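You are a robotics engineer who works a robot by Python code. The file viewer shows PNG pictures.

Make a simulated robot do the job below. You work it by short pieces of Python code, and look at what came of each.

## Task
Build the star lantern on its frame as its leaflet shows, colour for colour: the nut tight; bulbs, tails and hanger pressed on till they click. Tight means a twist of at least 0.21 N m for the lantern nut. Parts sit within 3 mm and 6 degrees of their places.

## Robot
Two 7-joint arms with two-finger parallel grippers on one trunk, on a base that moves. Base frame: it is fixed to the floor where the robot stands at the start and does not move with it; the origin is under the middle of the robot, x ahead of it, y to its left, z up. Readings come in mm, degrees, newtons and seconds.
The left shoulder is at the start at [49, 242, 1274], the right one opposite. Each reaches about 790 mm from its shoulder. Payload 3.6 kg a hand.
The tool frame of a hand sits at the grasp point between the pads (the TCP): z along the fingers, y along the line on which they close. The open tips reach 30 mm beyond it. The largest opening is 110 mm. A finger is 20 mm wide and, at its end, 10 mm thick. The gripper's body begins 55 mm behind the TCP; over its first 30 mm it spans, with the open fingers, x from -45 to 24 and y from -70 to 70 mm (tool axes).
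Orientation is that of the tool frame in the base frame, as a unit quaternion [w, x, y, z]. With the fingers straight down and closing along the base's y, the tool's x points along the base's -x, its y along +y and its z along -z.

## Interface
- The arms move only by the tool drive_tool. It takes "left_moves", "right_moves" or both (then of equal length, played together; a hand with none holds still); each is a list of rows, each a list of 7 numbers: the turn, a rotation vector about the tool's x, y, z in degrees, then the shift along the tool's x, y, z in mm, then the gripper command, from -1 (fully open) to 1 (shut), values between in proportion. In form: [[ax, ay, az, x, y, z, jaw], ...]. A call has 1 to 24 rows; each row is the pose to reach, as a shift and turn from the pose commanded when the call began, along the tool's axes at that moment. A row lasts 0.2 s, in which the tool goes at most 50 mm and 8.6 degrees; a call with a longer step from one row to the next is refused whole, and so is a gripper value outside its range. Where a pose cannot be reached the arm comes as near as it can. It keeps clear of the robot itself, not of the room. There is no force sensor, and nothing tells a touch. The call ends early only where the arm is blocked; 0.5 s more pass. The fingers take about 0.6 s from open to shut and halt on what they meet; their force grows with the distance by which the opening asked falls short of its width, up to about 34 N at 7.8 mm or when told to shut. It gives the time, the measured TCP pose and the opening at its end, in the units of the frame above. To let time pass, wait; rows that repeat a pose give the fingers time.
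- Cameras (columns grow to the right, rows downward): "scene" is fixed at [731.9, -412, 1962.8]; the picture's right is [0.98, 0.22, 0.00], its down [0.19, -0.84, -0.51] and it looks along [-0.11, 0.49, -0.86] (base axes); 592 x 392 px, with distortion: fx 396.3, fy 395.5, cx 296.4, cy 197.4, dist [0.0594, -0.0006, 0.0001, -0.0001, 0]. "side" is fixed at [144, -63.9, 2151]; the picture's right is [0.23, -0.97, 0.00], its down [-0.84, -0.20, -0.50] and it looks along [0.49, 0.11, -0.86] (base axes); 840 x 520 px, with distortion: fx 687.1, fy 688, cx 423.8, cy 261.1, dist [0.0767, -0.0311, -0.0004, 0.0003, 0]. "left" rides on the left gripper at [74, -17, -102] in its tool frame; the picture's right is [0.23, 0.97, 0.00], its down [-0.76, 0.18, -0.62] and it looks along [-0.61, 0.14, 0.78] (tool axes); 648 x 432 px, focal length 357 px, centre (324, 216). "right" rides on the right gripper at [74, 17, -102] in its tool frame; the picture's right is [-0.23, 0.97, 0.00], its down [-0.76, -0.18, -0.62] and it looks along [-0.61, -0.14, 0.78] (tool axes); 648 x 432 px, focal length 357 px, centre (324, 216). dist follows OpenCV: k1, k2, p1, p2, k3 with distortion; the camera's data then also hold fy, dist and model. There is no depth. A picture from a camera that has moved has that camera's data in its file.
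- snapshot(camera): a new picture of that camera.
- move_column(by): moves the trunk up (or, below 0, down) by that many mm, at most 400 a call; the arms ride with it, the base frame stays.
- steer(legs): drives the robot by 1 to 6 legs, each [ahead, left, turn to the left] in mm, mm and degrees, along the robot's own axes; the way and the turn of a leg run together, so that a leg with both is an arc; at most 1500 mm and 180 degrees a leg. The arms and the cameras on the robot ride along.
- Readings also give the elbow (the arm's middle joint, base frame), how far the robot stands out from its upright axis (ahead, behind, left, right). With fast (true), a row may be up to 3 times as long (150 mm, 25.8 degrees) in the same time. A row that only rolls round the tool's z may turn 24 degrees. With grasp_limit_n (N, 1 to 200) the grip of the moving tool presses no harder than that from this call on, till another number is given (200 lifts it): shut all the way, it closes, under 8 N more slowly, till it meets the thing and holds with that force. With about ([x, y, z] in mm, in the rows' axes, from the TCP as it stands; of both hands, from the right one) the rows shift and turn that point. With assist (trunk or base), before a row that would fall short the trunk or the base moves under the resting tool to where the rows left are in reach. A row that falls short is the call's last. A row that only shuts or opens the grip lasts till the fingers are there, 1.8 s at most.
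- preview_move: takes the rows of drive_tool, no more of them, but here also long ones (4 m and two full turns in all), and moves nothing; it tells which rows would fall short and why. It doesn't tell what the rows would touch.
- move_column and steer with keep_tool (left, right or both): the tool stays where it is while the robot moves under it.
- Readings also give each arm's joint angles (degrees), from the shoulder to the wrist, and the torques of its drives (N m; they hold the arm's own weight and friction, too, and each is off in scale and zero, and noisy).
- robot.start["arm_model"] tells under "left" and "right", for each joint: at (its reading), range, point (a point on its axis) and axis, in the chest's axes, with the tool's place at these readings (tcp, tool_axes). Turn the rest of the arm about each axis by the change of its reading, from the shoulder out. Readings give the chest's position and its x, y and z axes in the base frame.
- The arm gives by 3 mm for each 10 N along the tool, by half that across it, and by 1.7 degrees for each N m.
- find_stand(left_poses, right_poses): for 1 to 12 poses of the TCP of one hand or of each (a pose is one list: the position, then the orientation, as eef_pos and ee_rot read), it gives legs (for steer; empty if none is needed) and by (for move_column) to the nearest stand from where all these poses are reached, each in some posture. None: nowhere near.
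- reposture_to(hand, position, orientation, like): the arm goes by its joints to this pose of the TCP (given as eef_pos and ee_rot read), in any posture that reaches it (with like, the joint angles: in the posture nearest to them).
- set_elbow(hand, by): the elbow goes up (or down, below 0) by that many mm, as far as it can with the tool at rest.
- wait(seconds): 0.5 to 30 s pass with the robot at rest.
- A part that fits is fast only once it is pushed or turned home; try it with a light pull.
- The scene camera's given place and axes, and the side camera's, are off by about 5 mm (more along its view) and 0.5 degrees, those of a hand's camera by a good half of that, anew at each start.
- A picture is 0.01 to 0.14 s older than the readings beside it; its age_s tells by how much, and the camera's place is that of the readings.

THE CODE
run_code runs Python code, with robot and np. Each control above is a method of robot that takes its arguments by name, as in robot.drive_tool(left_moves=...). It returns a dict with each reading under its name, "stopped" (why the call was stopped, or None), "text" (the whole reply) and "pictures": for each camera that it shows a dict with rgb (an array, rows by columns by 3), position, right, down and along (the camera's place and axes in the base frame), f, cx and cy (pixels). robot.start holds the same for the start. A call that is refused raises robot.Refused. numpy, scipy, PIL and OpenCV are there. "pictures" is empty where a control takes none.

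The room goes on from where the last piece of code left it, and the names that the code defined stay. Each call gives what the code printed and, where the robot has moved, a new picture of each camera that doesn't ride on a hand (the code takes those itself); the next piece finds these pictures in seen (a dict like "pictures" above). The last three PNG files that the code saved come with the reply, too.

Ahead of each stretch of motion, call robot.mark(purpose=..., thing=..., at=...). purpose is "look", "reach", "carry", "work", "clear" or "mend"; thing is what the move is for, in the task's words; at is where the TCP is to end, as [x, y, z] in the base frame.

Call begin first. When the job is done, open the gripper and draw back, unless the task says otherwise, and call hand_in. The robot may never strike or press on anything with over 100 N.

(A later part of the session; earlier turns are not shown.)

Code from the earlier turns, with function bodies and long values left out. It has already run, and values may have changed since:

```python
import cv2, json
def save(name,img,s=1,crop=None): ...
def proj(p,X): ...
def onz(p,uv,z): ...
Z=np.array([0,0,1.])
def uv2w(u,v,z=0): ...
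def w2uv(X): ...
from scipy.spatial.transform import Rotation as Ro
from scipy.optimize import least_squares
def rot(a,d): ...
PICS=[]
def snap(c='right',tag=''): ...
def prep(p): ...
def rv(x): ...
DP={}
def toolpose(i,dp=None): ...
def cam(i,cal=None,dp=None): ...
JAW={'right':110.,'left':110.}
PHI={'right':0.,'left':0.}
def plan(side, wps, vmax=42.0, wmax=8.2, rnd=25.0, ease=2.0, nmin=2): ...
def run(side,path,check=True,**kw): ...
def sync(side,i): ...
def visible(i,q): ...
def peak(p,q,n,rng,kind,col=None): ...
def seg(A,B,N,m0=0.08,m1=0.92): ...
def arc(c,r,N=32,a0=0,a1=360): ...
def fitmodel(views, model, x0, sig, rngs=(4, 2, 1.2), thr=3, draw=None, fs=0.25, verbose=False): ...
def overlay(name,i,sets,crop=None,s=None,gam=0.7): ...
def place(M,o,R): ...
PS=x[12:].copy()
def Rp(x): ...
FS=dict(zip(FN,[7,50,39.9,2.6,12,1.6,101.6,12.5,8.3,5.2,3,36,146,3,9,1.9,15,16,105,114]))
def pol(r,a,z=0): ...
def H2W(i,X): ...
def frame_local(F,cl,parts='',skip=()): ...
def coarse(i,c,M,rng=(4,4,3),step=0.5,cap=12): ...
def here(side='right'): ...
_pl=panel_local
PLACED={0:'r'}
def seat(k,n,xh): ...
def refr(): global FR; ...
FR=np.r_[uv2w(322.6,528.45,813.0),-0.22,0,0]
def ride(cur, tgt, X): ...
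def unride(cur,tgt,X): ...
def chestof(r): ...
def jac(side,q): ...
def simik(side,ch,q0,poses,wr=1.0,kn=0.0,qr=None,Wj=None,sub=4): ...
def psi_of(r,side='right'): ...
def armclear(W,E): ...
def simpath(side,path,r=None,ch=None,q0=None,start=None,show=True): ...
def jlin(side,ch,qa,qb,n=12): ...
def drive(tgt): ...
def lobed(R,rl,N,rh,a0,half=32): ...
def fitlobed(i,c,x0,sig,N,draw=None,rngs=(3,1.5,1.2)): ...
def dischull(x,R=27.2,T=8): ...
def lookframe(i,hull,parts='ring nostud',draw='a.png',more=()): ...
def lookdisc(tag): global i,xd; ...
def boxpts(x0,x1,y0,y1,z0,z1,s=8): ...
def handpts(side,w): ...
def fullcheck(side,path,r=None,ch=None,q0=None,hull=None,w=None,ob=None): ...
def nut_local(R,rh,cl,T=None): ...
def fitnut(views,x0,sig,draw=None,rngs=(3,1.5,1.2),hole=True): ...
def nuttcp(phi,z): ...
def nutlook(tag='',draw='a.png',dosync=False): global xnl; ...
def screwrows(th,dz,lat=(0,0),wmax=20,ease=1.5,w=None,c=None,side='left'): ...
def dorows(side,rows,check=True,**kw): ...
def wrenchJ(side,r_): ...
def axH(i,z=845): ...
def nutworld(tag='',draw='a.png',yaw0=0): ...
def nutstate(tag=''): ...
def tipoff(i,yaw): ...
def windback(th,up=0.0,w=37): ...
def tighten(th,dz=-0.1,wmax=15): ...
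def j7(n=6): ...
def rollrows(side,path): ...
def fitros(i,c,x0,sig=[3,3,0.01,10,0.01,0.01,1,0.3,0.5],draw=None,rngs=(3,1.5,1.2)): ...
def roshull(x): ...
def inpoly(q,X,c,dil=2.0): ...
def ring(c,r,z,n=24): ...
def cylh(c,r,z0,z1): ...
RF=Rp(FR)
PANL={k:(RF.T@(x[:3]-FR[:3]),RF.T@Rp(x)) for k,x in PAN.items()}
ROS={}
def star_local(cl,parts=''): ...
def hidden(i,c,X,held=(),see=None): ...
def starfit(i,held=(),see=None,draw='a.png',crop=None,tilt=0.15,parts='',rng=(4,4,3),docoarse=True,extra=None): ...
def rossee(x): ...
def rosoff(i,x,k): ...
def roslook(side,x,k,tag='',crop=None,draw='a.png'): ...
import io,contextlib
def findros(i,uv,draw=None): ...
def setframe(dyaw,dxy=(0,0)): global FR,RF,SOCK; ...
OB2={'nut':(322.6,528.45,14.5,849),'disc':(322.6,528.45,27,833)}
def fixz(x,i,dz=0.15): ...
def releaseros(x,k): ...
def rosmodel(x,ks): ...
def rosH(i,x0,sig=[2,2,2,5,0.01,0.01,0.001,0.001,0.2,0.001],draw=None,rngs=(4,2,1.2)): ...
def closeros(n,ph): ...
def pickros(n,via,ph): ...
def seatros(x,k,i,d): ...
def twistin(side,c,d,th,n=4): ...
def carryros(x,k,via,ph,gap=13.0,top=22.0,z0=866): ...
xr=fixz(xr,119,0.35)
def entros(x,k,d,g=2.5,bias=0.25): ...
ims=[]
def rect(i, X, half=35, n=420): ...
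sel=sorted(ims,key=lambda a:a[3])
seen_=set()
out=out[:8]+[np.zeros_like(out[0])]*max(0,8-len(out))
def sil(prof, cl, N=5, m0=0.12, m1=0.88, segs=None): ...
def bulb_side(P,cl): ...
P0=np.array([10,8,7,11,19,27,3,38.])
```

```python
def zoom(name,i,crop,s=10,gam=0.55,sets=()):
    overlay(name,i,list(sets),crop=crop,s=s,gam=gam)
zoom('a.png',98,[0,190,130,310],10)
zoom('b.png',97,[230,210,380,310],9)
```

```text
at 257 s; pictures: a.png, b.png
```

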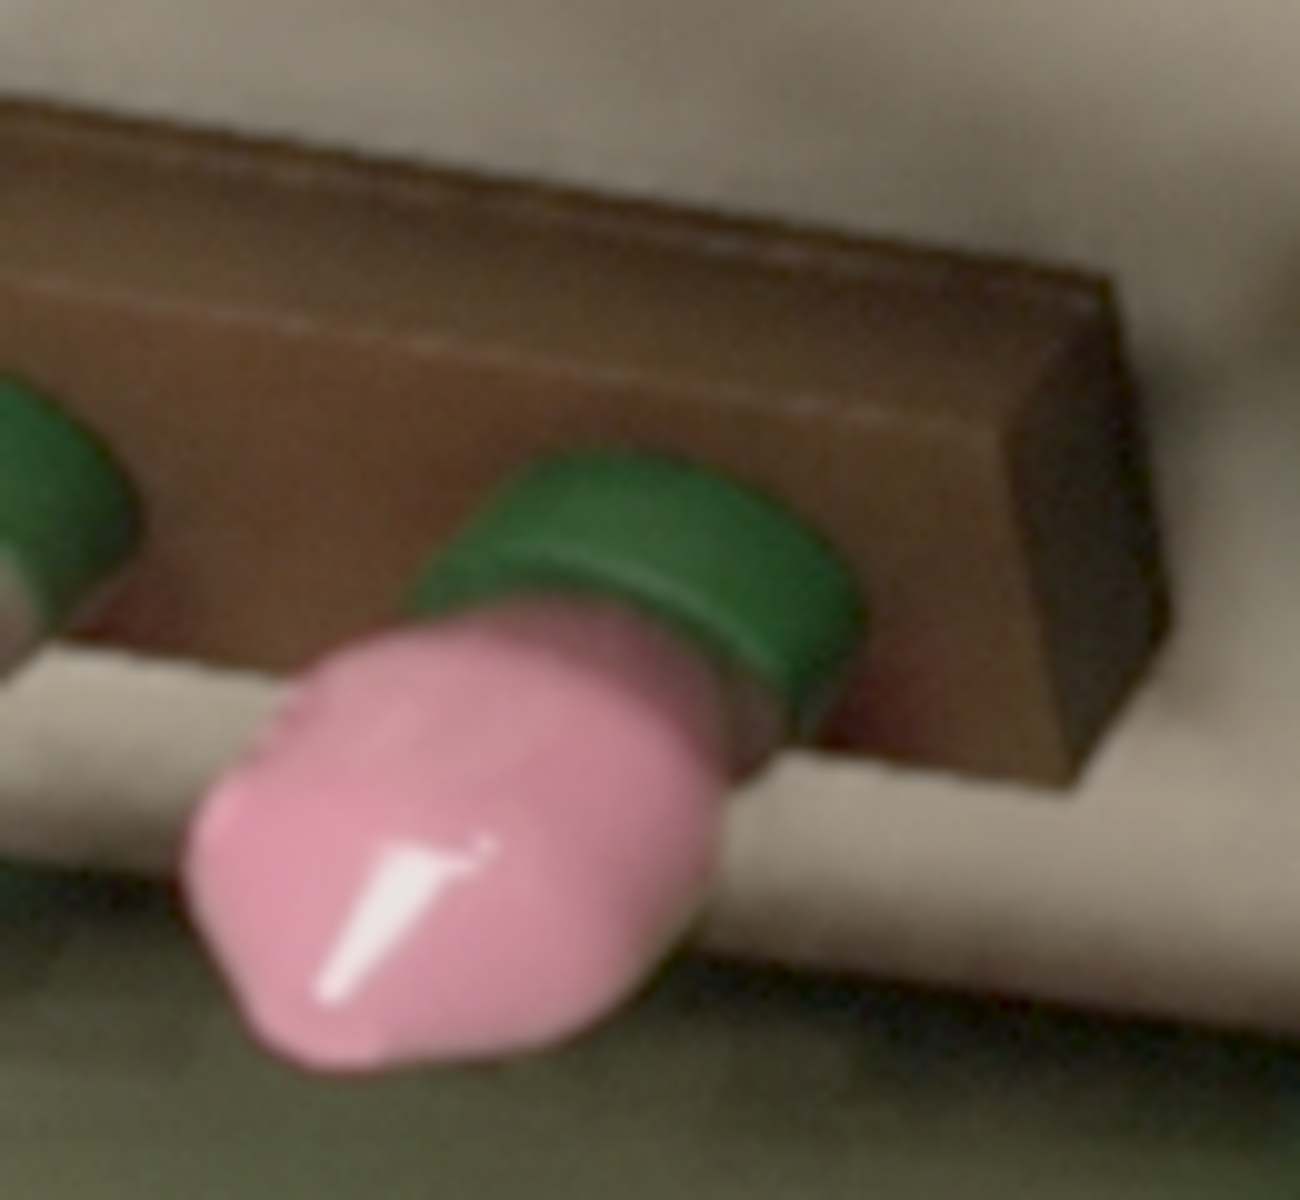

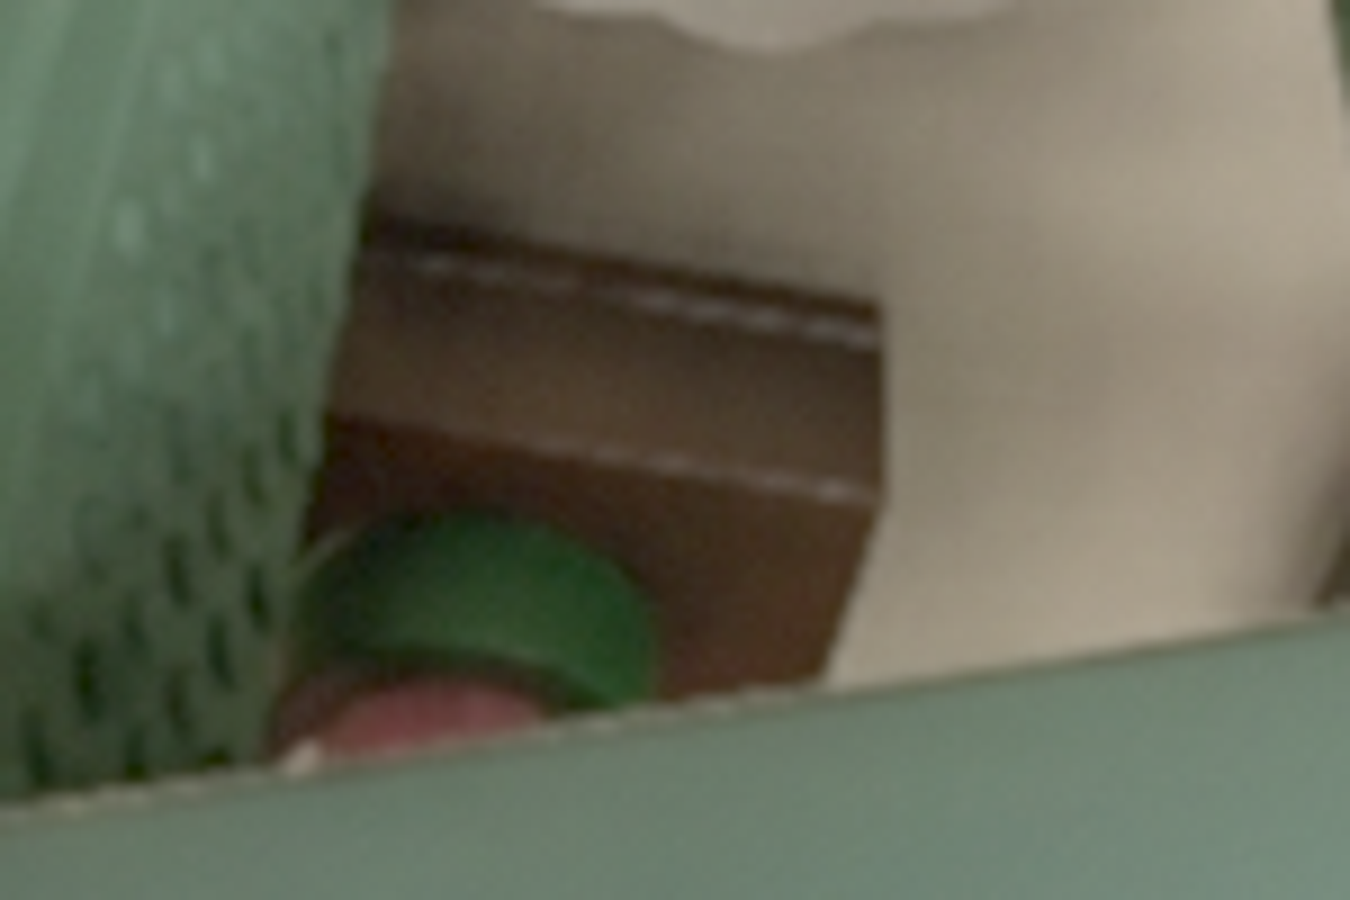

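```python
def zp(crop,s,x,y): return np.array([[(x+0.5)/s-0.5+crop[0],(y+0.5)/s-0.5+crop[1]]])
def height(c,B,q):
    zs=np.arange(796,870,0.1);Q=proj(c,np.c_[np.tile(B[:2],(len(zs),1)),zs]);k=np.argmin(np.linalg.norm(Q-q,axis=1));return zs[k].round(1),np.linalg.norm(Q[k]-q).round(2)
c=cam(98);cr=[0,190]
for b,t in(((1112,275),(1000,428)),((1174,625),(1076,794))):
    B=onz(c,zp(cr,10,*b),796.6)[0];print(w2uv(B).round(1),height(c,B,zp(cr,10,*t)))
print('table far edge',w2uv(onz(c,np.vstack([zp(cr,10,800,975),zp(cr,10,1250,1030)]),796.6)).round(1))
c=cam(97);cr=[230,210];B=onz(c,zp(cr,9,882,300),796.6)[0];print(w2uv(B).round(1),height(c,B,zp(cr,9,885,500)))
zoom('a.png',118,[0,150,260,360],5)
zoom('b.png',90,[0,200,330,340],5)
```

```text
[493.9 696.1 796.6] (np.float64(810.8), np.float64(0.27))
[494.2 726.4 796.6] (np.float64(811.4), np.float64(1.01))
table far edge [[525.4 768.8 796.6]
 [494.4 768.3 796.6]]
[493.9 699.  796.6] (np.float64(812.0), np.float64(0.09))
at 257 s; pictures: a.png, b.png
```

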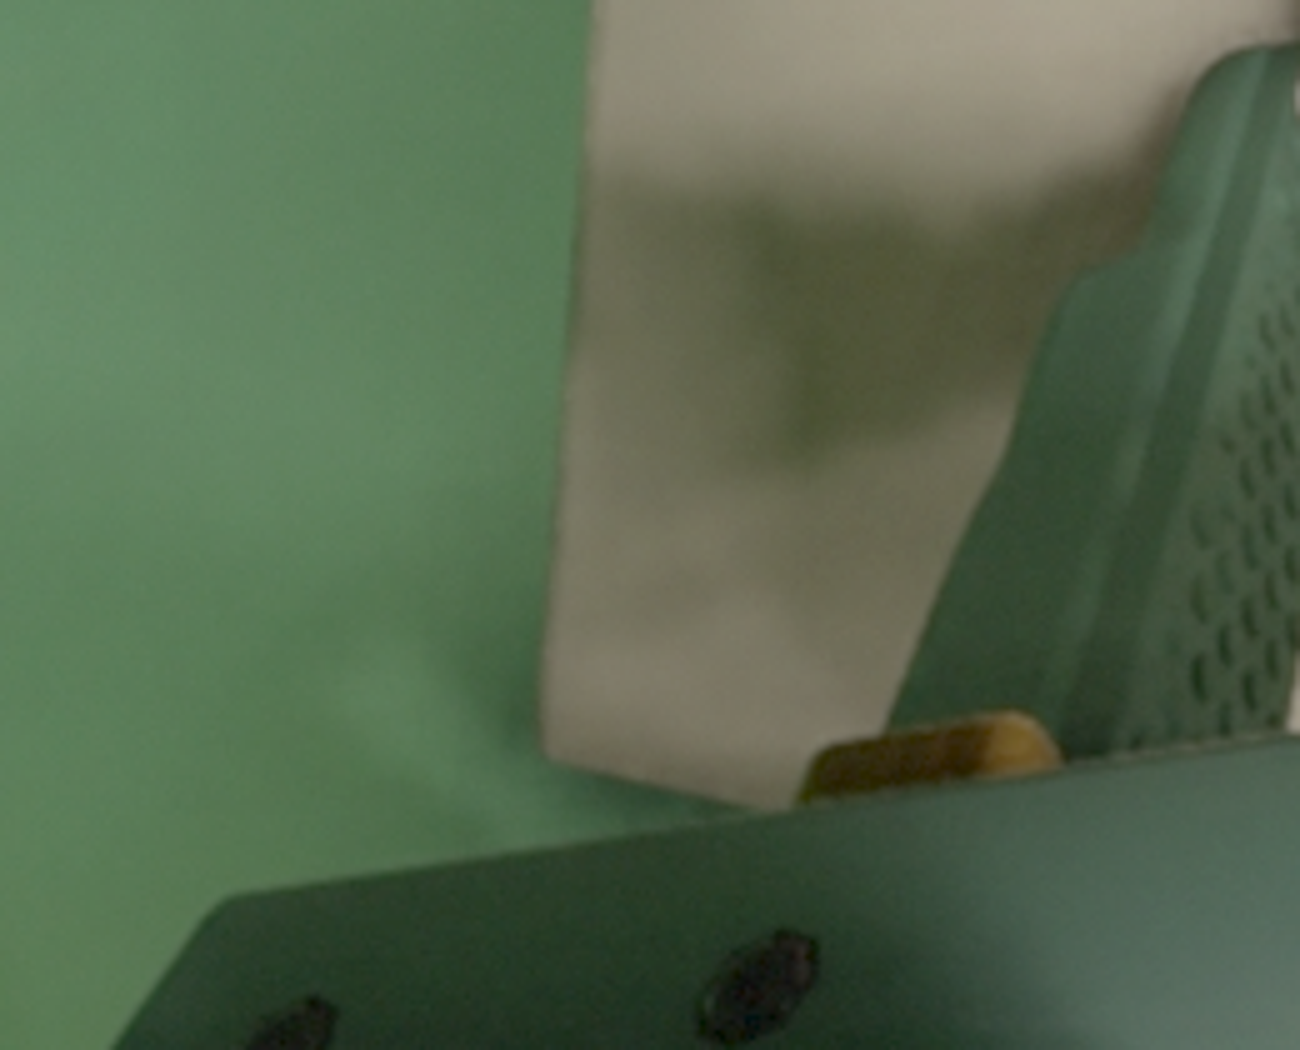

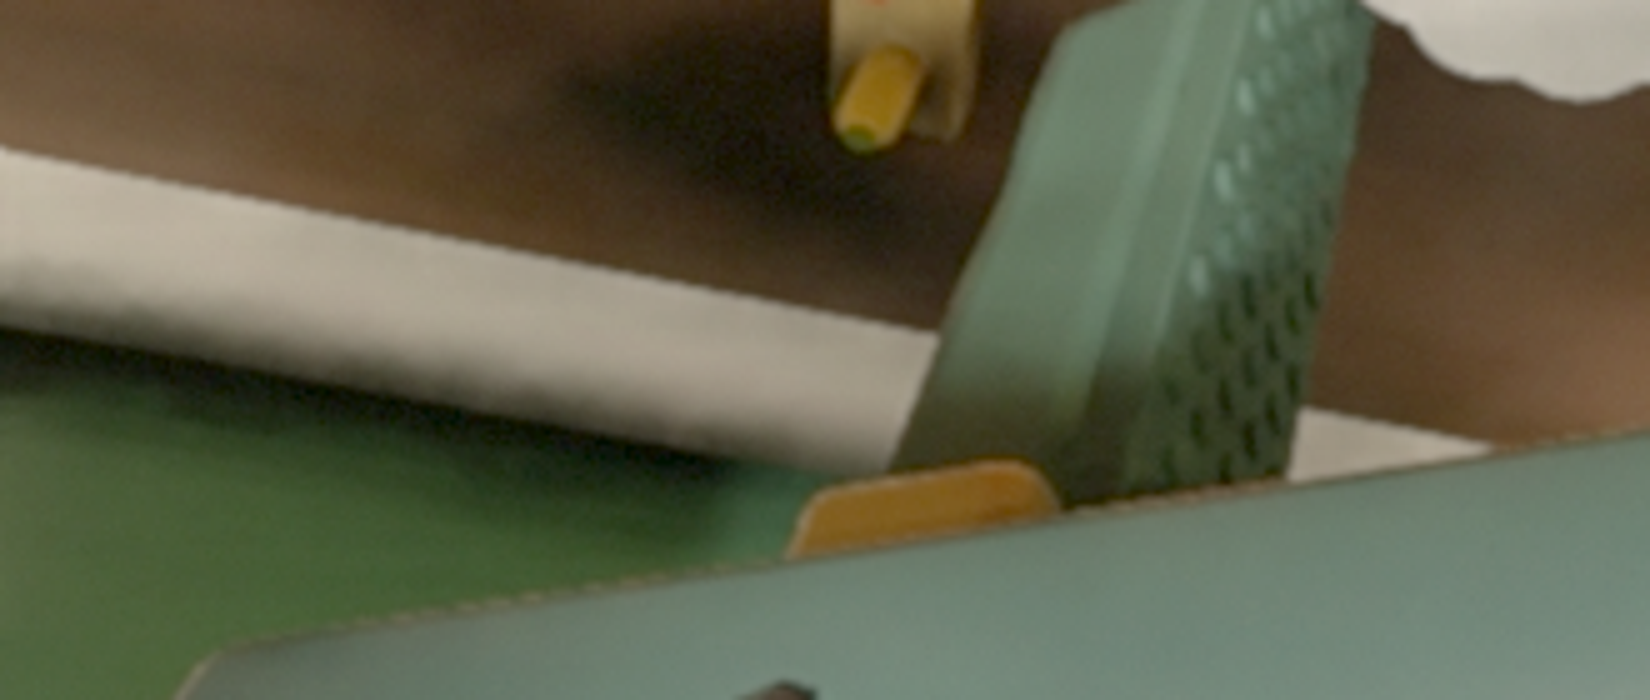

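```python
def star_groups(cl,rosk):
    G=[('F',m) for m in frame_local(FS,cl,'ring nostud',tuple(PLACED))]
    for k,nm in PLACED.items():
        if nm!='y': G+=[('P%d'%k,m) for m in place([a for a in _pl(PS,nm) if a[2]=='ridge'],*PANL[k])]
        for j,r_ in enumerate((FS['r1'],FS['r1']+FS['dp'])): G.append(('T',(*arc(pol(r_,72*k,FS['ph']),FS.get('tipr',1.75),10),'edge',None)))
    for k in rosk:
        x=ROS[k];G+=[('R%d'%k,m) for m in place(lobed(x[6],x[7],12,x[8],0)[1:],RF.T@(x[:3]-FR[:3]),RF.T@Rp(x))]
    return G
genr=np.r_[uv2w(0.2,-0.8,-22.5),0,0,0,25,0,0];genhull=cylh(genr,24.5,-22.5,-35)
VIEWS={69:[],70:[],72:[],74:[],76:[],77:[],82:[],86:[1],90:[1],95:[1,0],98:[1,0],105:[1,0,4],108:[1,0,4],113:[1,0,4],116:[1,0,4,2],119:[1,0,4,2],122:[1,0,4,2],126:[1,0,4,2,3]}
HELD={82,90,98,108,113,119,122}
def starBA(VIEWS,HELD,rng=1.8):
    global ROS
    data=[];full=dict(ROS)
    for i,rk in VIEWS.items():
        PICS[i].pop('mask',None);ROS={k:full[k] for k in rk};c=cam(i);prep(PICS[i])
        G=star_groups(RF.T@(c['position']-FR[:3]),rk);rows=[]
        X=np.vstack([m[0] for g,m in G])@RF.T+FR[:3];hid=hidden(i,c,X,[H2W(i,genhull)] if i in HELD else []);n=0
        for g,m in G:
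            k=~hid[n:n+len(m[0])];n+=len(m[0])
            if not k.any(): continue
            Xw=m[0][k]@RF.T+FR[:3];Tw=m[1][k]@RF.T;q=proj(c,Xw);tq=proj(c,Xw+0.01*Tw)-q;nn=np.stack([-tq[:,1],tq[:,0]],1);nn/=np.linalg.norm(nn,axis=1,keepdims=True)
            e,gg=peak(PICS[i],q,nn,rng,m[2],m[3]);ok=gg>3
            rows+=[(g,Xw[j],e[j],nn[j],np.cross(Tw[j],Z)) for j in np.where(ok)[0]]
        data.append((i,c,np.array([r_[0] for r_ in rows]),*[np.array([r_[j] for r_ in rows]) for j in(1,2,3,4)]))
    ROS=full
    names=['P0','P2','P3','P4']+['R%d'%k for k in range(5)]
    cen={**{'P%d'%k:FR[:3]+RF@PANL[k][0] for k in PANL},**{'R%d'%k:ROS[k][:3].copy() for k in ROS}}
    N=len(data);npar=6*N+4*len(names)+3
    def res(y,one=None):
        out=[]
        for n,(i,c,g,X,E,Nn,Ou) in enumerate(data):
            X=X.copy()
            for j,nm in enumerate(names):
                k=g==nm
                if k.any():
                    a=y[6*N+4*j:6*N+4*j+4];X[k]=cen[nm]+(X[k]-cen[nm])@rot(Z,a[3]).T+a[:3]
                    if nm[0]=='R': X[k]+=y[-3]*Ou[k]
            k=g=='T';X[k]+=y[-2]*Z+y[-1]*Ou[k]
            a=y[6*n:6*n+6];xt=toolpose(i)[0];X=xt+(X-xt-a[:3])@rv(a[3:])
            out.append(np.sum((proj(c,X)-E)*Nn,1))
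        pri=[np.r_[(DP.get(i,np.zeros(6))[3:5]+y[6*n+3:6*n+5])/0.25*0.6,y[6*n:6*n+3]*0.02] for n,(i,*_) in enumerate(data)]
        pp=y[6*N:-3].reshape(-1,4)*[0.3,0.3,1.5,0.3]
        return np.concatenate(out+pri+[pp.ravel(),y[-3:]*0.3])
    r0=res(np.zeros(npar));s=least_squares(res,np.zeros(npar),loss='cauchy',f_scale=0.4,max_nfev=12)
    y=s.x;m=sum(len(d[2]) for d in data);print('mad',1.48*np.median(np.abs(r0[:m])),'->',1.48*np.median(np.abs(s.fun[:m])),'inl',np.mean(np.abs(s.fun[:m])<0.6))
    for j,nm in enumerate(names):
        a=y[6*N+4*j:6*N+4*j+4];print(nm,w2uv(a[:3]).round(2),a[3].round(2));k=int(nm[1])
        if nm[0]=='P': PANL[k]=(PANL[k][0]+RF.T@a[:3],rot(Z,a[3])@PANL[k][1])
        else: ROS[k][:3]+=a[:3];ROS[k][3]+=a[3];ROS[k][6]+=y[-3]
    print('rosette dR, tip dz, dr',y[-3:].round(2));FS['ph']+=y[-2];FS['tipr']=FS.get('tipr',1.75)+y[-1]
    for n,(i,*_) in enumerate(data):
        a=y[6*n:6*n+6];x,Rt=toolpose(i);x0,R0=PICS[i]['read'];DP[i]=np.r_[x+a[:3]-x0,np.degrees(Ro.from_matrix(rv(a[3:])@Rt@R0.T).as_rotvec())]
        print(i,'d',w2uv(a[:3]).round(2),'dp',w2uv(DP[i][:3]).round(2),w2uv(DP[i][3:]).round(2))
# re-lock the older left pictures to the turned frame first
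sv_=dict(ROS)
for i,rk in VIEWS.items():
    if i<87:
        ROS={k:sv_[k] for k in rk};DP.pop(i,None)
        with contextlib.redirect_stdout(io.StringIO()): starfit(i,[genhull] if i in HELD else [],draw=None)
ROS=sv_
for k in PANL:
    Rk=PANL[k][1];PANL[k]=(np.r_[PANL[k][0][:2],12.0],rot(Z,np.degrees(np.arctan2(Rk[1,0],Rk[0,0]))))
import time;t0=time.time();starBA(VIEWS,HELD,2.2);print(time.time()-t0)
```

```text
mad 0.4440000000000202 -> 0.24619515172181264 inl 0.8692565823438306
P0 [-0.11 -0.13  0.01] -0.2
P2 [ 0.    0.1  -0.08] -0.15
P3 [-0.19 -0.14 -0.05] -0.43
P4 [ 0.03 -0.27 -0.11] 0.12
R0 [ 0.26 -0.27  0.21] -0.18
R1 [-0.43  0.01  0.05] 0.05
R2 [-0.47 -0.69  0.3 ] 0.04
R3 [-0.49 -0.49  0.18] -0.03
R4 [-0.03  0.07 -0.  ] 0.01
rosette dR, tip dz, dr [-0.    0.91 -0.12]
69 d [-0.05 -0.06 -0.02] dp [ 0.15 -1.46 -0.53] [-0.09 -0.01 -0.19]
70 d [-0.03  0.04 -0.03] dp [-1.35 -0.74 -0.46] [-0.02  0.07 -0.06]
72 d [-0.2  -0.19 -0.08] dp [-0.19  1.48 -0.13] [0.02 0.1  0.02]
74 d [-0.13 -0.22 -0.01] dp [ 0.4   1.73 -0.84] [ 0.12 -0.01  0.16]
76 d [-0.04 -0.14 -0.04] dp [1.79 1.28 0.22] [-0.01 -0.05  0.31]
77 d [-0.03 -0.13 -0.04] dp [ 1.89  1.41 -0.06] [ 0.09 -0.02  0.16]
82 d [0.07 0.37 0.27] dp [ 0.51 -1.13  0.21] [-0.28 -0.09  0.13]
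86 d [-0.13  0.11 -0.03] dp [ 1.4  -0.87 -0.23] [ 0.05 -0.23  0.14]
90 d [-0.1  -0.39  0.07] dp [ 0.01 -1.48 -1.11] [-0.24 -0.13 -0.09]
95 d [ 0.18 -0.19 -0.11] dp [ 1.65 -1.   -0.49] [-0.02 -0.05 -0.2 ]
98 d [-0.08 -0.38  0.27] dp [-0.45 -1.68 -0.39] [-0.07 -0.1  -0.27]
105 d [-0.11  0.06 -0.47] dp [-0.19 -0.95  0.19] [-0.05  0.09 -0.22]
108 d [-0.24  0.07  0.04] dp [-0.12 -0.04 -0.18] [-0.19  0.15 -0.14]
113 d [-0.38  0.1   0.05] dp [-0.56 -0.19  0.74] [-0.26  0.14 -0.11]
116 d [-0.49 -0.68 -1.01] dp [-0.36 -0.41  0.09] [-0.09  0.06 -0.45]
119 d [-0.31 -0.58 -0.09] dp [-0.83 -0.93  0.38] [ 0.05  0.03 -0.42]
122 d [-0.22 -0.43  0.67] dp [-0.82 -0.77 -0.11] [-0.04  0.04 -0.4 ]
126 d [-0.55 -0.53 -0.03] dp [ 0.08 -0.61  0.08] [ 0.05  0.04 -0.4 ]
25.310749769210815
at 257 s; pictures: none, as the robot has not moved
```

```python
import inspect
print([(i,p['cam'],p['tag']) for i,p in enumerate(PICS)])
save('a.png',seen['side']['rgb'] if 'side' in seen else robot.snapshot(camera='side')['pictures']['side']['rgb'],s=1.6)
p=robot.snapshot(camera='scene')['pictures']['scene'];save('b.png',p['rgb'],s=2)
import os;print(os.getcwd(),os.listdir('.'))
```

```text
[(0, 'right', 'high'), (1, 'left', 'high'), (2, 'scene', 'standA'), (3, 'side', 'standA'), (4, 'right', 'hover red'), (5, 'left', 'low'), (6, 'side', 'start'), (7, 'scene', 'start'), (8, 'left', 'start'), (9, 'right', 'start'), (10, 'right', 'pre red'), (11, 'right', 'grip red'), (12, 'side', 'wrist'), (13, 'scene', 'wrist'), (14, 'right', 'carry red'), (15, 'right', 'hover top'), (16, 'right', 'red down'), (17, 'right', 'grip yellow'), (18, 'right', 'hover yellow'), (19, 'right', 'y down'), (20, 'right', 'grip green'), (21, 'right', 'hover green'), (22, 'right', 'g down'), (23, 'right', 'grip purple'), (24, 'right', 'hover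 purple'), (25, 'right', 'p down'), (26, 'right', 'grip blue'), (27, 'right', 'hover blue'), (28, 'right', 'align blue'), (29, 'right', 'blue down'), (30, 'right', 'B far'), (31, 'right', 'grip disc'), (32, 'right', 'hover disc'), (33, 'right', 'disc near'), (34, 'right', 'disc in'), (35, 'right', 'disc down'), (36, 'right', 'disc down 2'), (37, 'scene', 'left area'), (38, 'right', 'park'), (39, 'left', 'A again'), (40, 'left', 'to nut'), (41, 'left', 'over nut'), (42, 'left', 'grip nut'), (43, 'left', 'nut near'), (44, 'left', 'nut near frame'), (45, 'left', 'nut near frame'), (46, 'left', 'nut near frame'), (47, 'left', 'nut above stud'), (48, 'left', 'nut on stud'), (49, 'left', 'after 120'), (50, 'left', 'after 180'), (51, 'left', 'recentred'), (52, 'left', 'after 250'), (53, 'left', 'after 326'), (54, 'left', 'pushed'), (55, 'left', 'pushed'), (56, 'left', 'pushed'), (57, 'left', 'wound back'), (58, 'left', 'stroke2 180'), (59, 'left', 'stroke2 320'), (60, 'left', 'wound back'), (61, 'left', 'stroke3'), (62, 'left', 'wound back'), (63, 'left', 'stroke4'), (64, 'left', 'wound back'), (65, 'left', 'stroke5'), (66, 'left', 'stroke5'), (67, 'left', 'stroke5'), (68, 'left', 'wound back'), (69, 'left', 'tighten'), (70, 'left', 'tighten'), (71, 'left', 'tighten'), (72, 'left', 'tighten'), (73, 'left', 'tighten'), (74, 'left', 'tighten'), (75, 'left', 'tighten'), (76, 'left', 'tighten'), (77, 'left', 'nut released'), (78, 'left', 'to w5'), (79, 'left', 'over w5'), (80, 'left', 'at w5'), (81, 'left', 'grip w5'), (82, 'left', 'ros hover'), (83, 'left', 'ros near'), (84, 'left', ''), (85, 'left', ''), (86, 'left', 'ros1 released'), (87, 'right', 'B again'), (88, 'right', 'at w2'), (89, 'right', 'grip w2'), (90, 'right', 'ros hover'), (91, 'right', 'ros near'), (92, 'right', 'ros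 in'), (93, 'right', 'ros in'), (94, 'right', 'ros seat'), (95, 'right', 'ros released'), (96, 'right', 'at w1'), (97, 'right', 'grip w1'), (98, 'right', 'ros hover'), (99, 'right', 'ros near'), (100, 'right', 'ros in'), (101, 'right', 'ros in'), (102, 'right', 'ros up'), (103, 'right', 'ros in'), (104, 'right', 'ros seat'), (105, 'right', 'ros released'), (106, 'right', 'at w3'), (107, 'right', 'grip w3'), (108, 'right', 'ros hover'), (109, 'right', 'ros near'), (110, 'right', 'ros in'), (111, 'right', 'ros up'), (112, 'right', 'ros up'), (113, 'right', 'ros in'), (114, 'right', 'ros twist'), (115, 'right', 'ros seat'), (116, 'right', 'ros released'), (117, 'right', 'at w4'), (118, 'right', 'grip w4'), (119, 'right', 'ros hover'), (120, 'right', 'ros near'), (121, 'right', 'ros in'), (122, 'right', 'ros twist'), (123, 'right', 'ros twist'), (124, 'right', 'ros push'), (125, 'right', 'ros seat'), (126, 'right', 'ros released')]
/workdir/runs/start0 ['now.json', '.link', 'r.png', '.new', 'a.png', '.mark', 'c.png', '.shown', 'l.png', 'printed.txt', 'pics', 'b.png']
at 257 s; pictures: a.png, b.png
```

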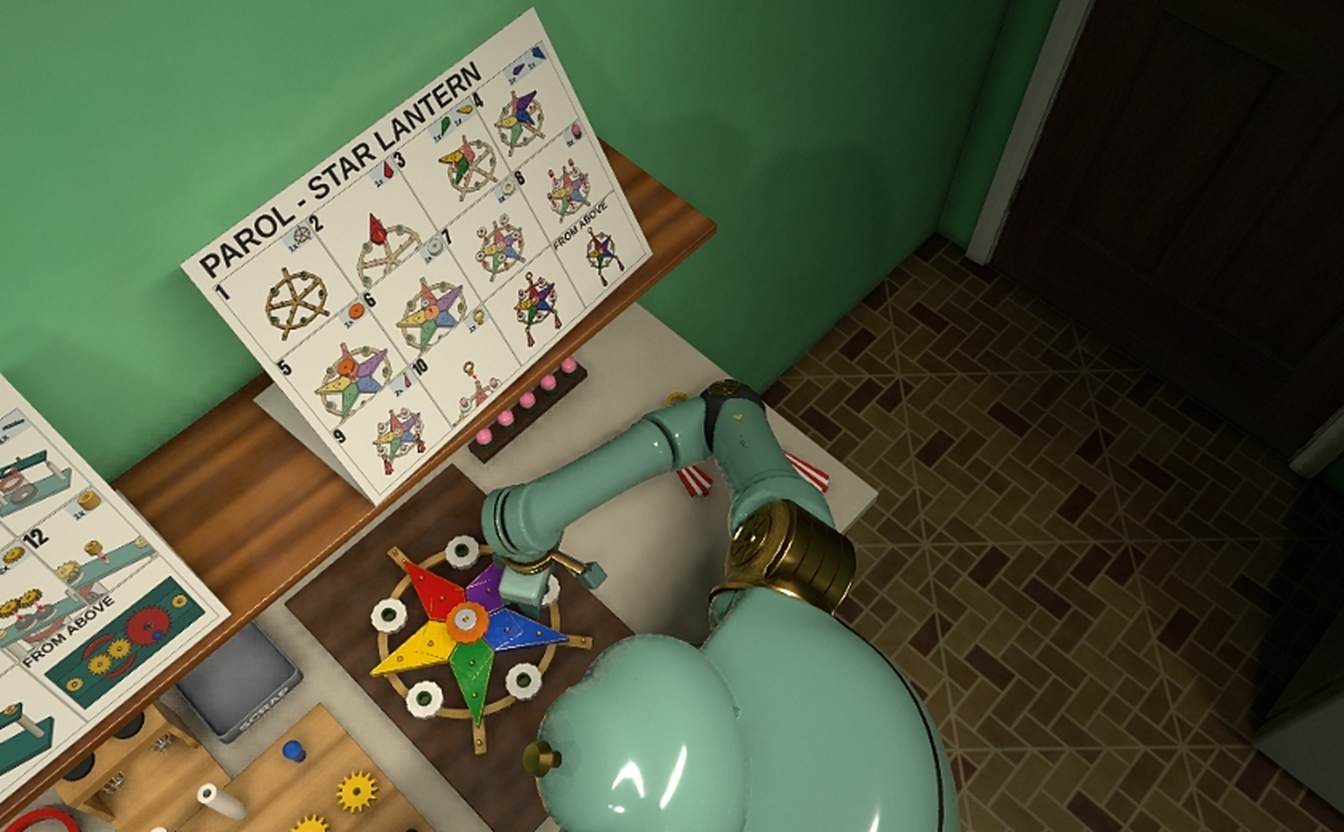

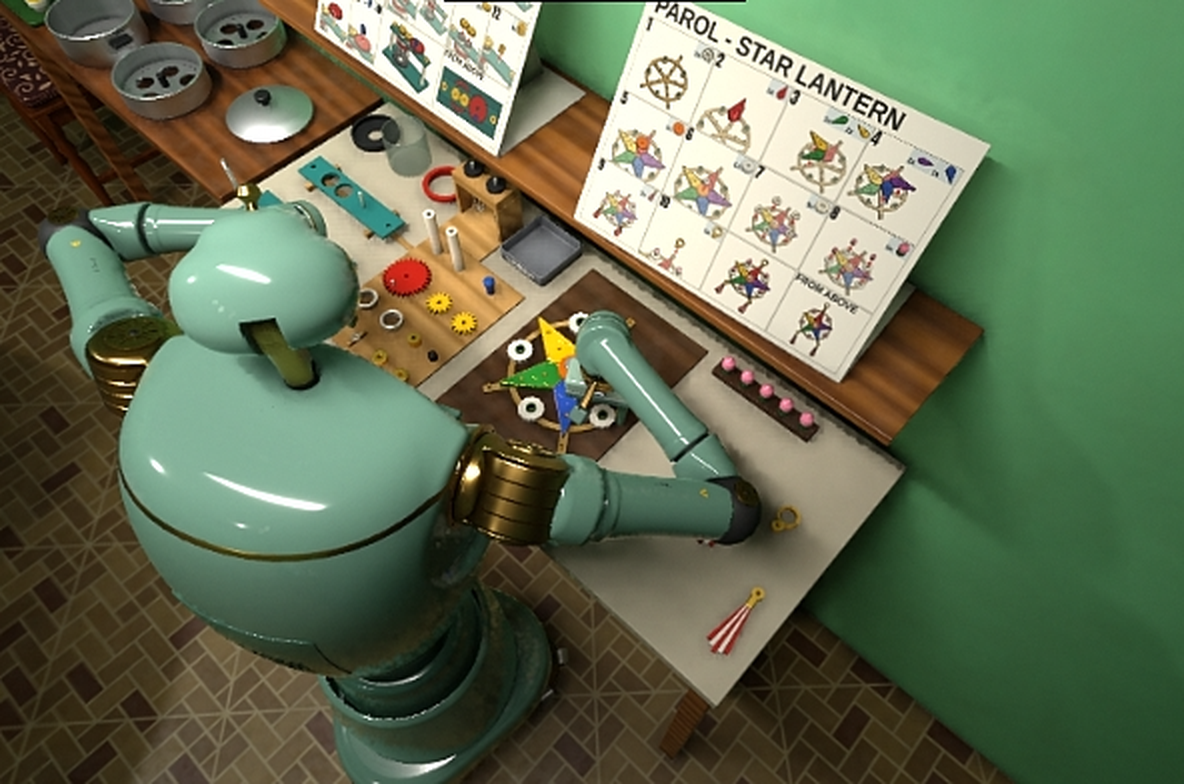

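```python
sync('right',126)
print(here(),PHI,JAW)
for k in range(5):
    u_,v_,r_,z_=OB2['sock%d'%k];OB2['sock%d'%k]=(u_,v_,8.4,827)
c=here()
path=plan('right',[(c[0]+1,c[1]+1,868,PHI['right'],52),(530,610,868,6,34),(553.8,660,860,0,28),(553.8,674,858,0,28)],rnd=18,vmax=40)
o,cl,mg=fullcheck('right',path,ob=OB2);print(cl,mg)
for a in path: print(w2uv(a[0]).round(1),round(a[3],1),round(a[2],1))
p2=plan('right',[(c[0]+1,c[1]+1,868,PHI['right'],52),(530,610,868,6,34),(553.8,711.5,854,0,28),(553.8,711.5,872,0,22),(520,520,874,10,22),(440,480,915,20,22),(225.6,498,915,30,22),(225.6,498,870,30,22)],rnd=18,vmax=40)
o,cl,mg=fullcheck('right',p2,ob=OB2);print(cl,mg,o[-1])
```

```text
sync: actual-assumed [-0.55 -0.53 -0.03] [-0.23 -0.21 -0.03]
[416.56264437 496.90875427 845.50030893] {'right': np.float64(30.011458271600162), 'left': np.float64(31.782916384242554)} {'right': 52, 'left': np.float64(52.0)}
shelf clearance wrist/forearm/elbow [ 19.  34. 103.] joint margins [108.  74.  98.  17.  54.  35.  73.] elbow z min 994 end [  48.   57.  -34.   89.  105. -121.   81.] [ 718.  438. 1024.]
rows 9 [('sock3', 8.7, 'hand', 1), ('pin3_89', 15.9, 'hand', 0), ('bulb2', 16.8, 'hand', 8), ('bulb0', 16.9, 'hand', 8), ('bulb1', 18.4, 'hand', 8), ('pin3_49', 22.7, 'hand', 0)]
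8.7 16.881227359038746
[417.  497.3 854.3] 29.9 52.0
[429.9 510.2 868. ] 27.4 50.0
[454.8 535.  868. ] 22.1 46.0
[479.7 559.8 868. ] 16.8 42.1
[504.5 584.6 868. ] 11.4 38.1
[528.3 610.3 867.4] 6.3 34.1
[544.7 641.  863. ] 2.3 30.3
[553.7 665.3 859.2] 0.0 28.0
[553.8 674.  858. ] 0.0 28.0
shelf clearance wrist/forearm/elbow [13. 28. 67.] joint margins [99. 40. 84. 10. 39. 21. 46.] elbow z min 978 end [  62.   17.  -60.  101.  111. -143.  116.] [502. 476. 978.]
rows 23 [('bulb0', 0.0, 'hand', 7), ('bulb1', 0.0, 'hand', 7), ('bulb2', 0.0, 'hand', 7), ('sock3', 7.4, 'hand', 1), ('sock1', 13.2, 'hand', 22), ('pin3_89', 16.2, 'hand', 0)]
0.0 9.608149215404893 (array([  61.77739637,   16.92217553,  -59.8824532 ,  100.87411729,
        110.97886286, -142.59026905,  115.97573261]), array([501.6466863 , 475.58744199, 978.09588566]))
at 257 s; pictures: none, as the robot has not moved
```

```python
c=here()
path=plan('right',[(c[0],c[1],869,PHI['right'],52),(530,610,868,6,34),(553.8,655,860,0,28),(553.8,670,858,0,28)],rnd=14,vmax=40)
o,cl,mg=fullcheck('right',path,ob=OB2);assert cl>6
robot.mark(purpose='reach',thing='bulb',at=uv2w(553.8,711.5,854.3).tolist())
r=run('right',path)
p=snap('right','before bulb1');save('c.png',p['rgb'],s=2)
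```

```text
shelf clearance wrist/forearm/elbow [ 19.  34. 105.] joint margins [108.  74.  98.  17.  53.  35.  72.] elbow z min 994 end [  47.   57.  -34.   91.  105. -121.   82.] [ 720.  436. 1025.]
rows 9 [('sock3', 10.5, 'hand', 1), ('pin3_89', 15.8, 'hand', 0), ('bulb0', 20.6, 'hand', 8), ('bulb2', 20.6, 'hand', 8), ('bulb1', 22.0, 'hand', 8), ('pin3_49', 22.6, 'hand', 0)]
right t 260.0 stop None tcp [552.1 671.7 857.6] phi 0.51 zax [ 0.18 -0.37] w 27.4 q [47.3, 56.7, -33.7, 90.2, 105.7, -121.4, 81.7] elb [ 716.  438. 1021.]
pic 127 right before bulb1
at 260 s; pictures: scene, side, c.png
```

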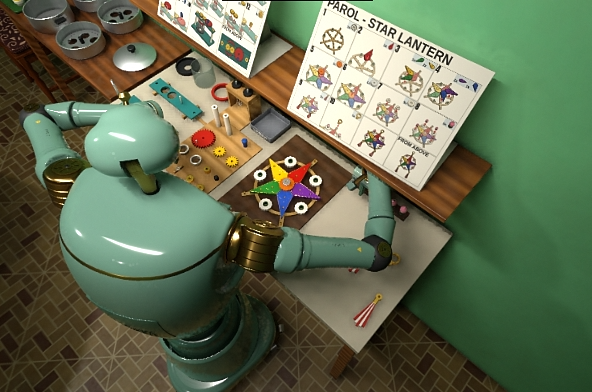

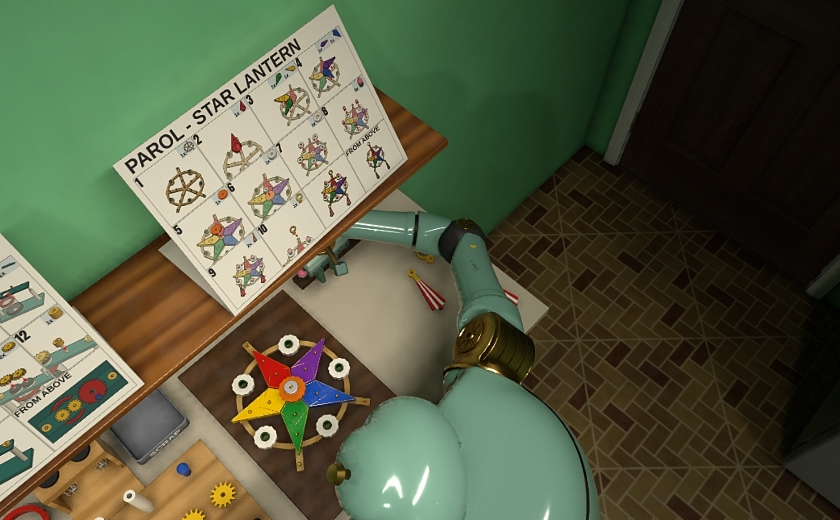

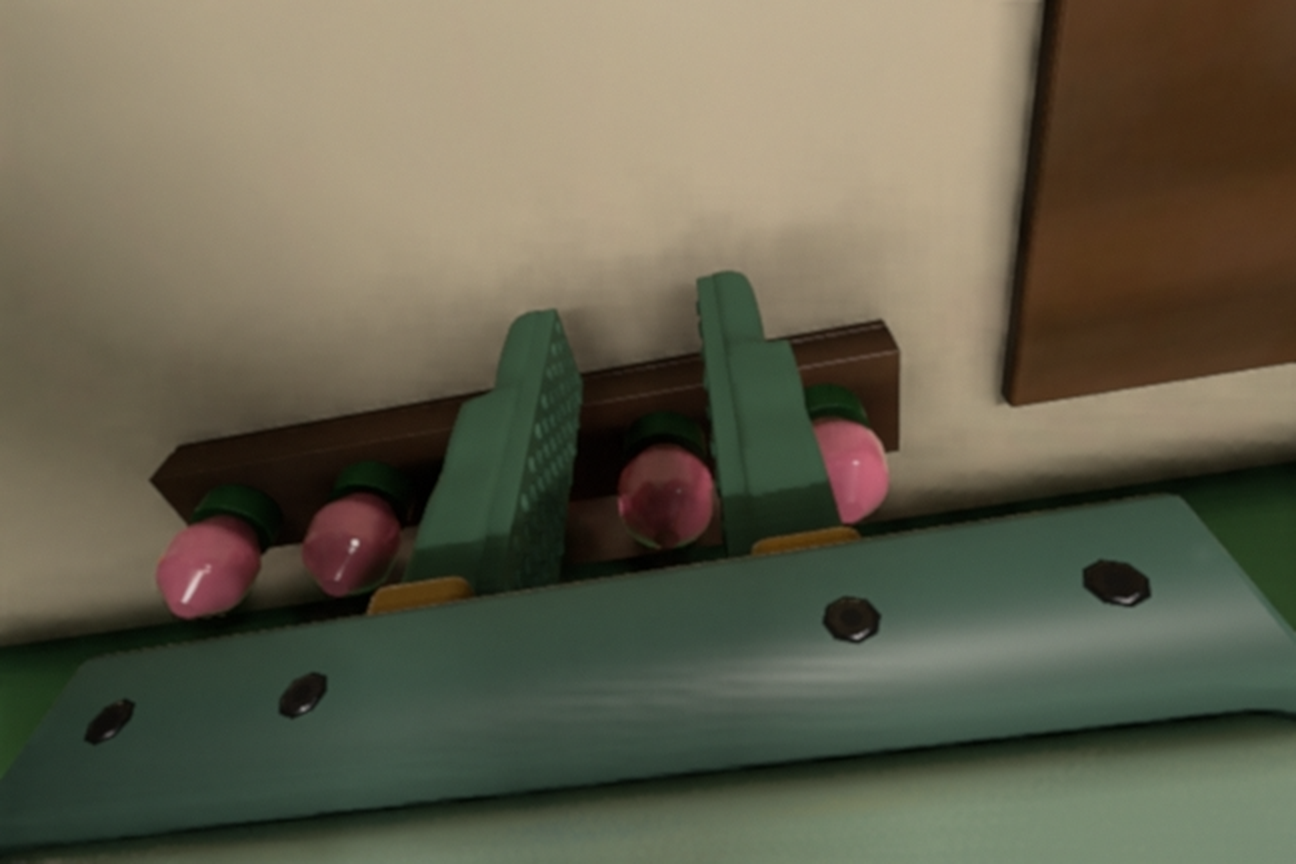

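```python
i=127
print(DP.get(i), w2uv(toolpose(i)[0]), w2uv(DP[126][:3]),w2uv(DP[126][3:]))
c=cam(i)
P0=[10,8,7,11,17,26.5,3,35]
sets=[]
for k in range(5):
    o=uv2w(513.7+40*k,711.5,811.6);M=place(bulb_side(P0,c['position']-o),o,np.eye(3))
    sets.append((proj(c,np.vstack([m[0] for m in M])),(0,255,255)))
overlay('a.png',i,sets,crop=[290,160,460,290],s=8)
overlay('b.png',i,sets,crop=[60,200,230,330],s=8)
zoom('c.png',i,[290,160,460,290],s=8)
```

```text
None [552.43745755 671.69826572 857.16942534] [ 0.08145667 -0.60646799  0.07539147] [ 0.05200826  0.0400074  -0.40179483]
at 260 s; pictures: a.png, b.png, c.png
```

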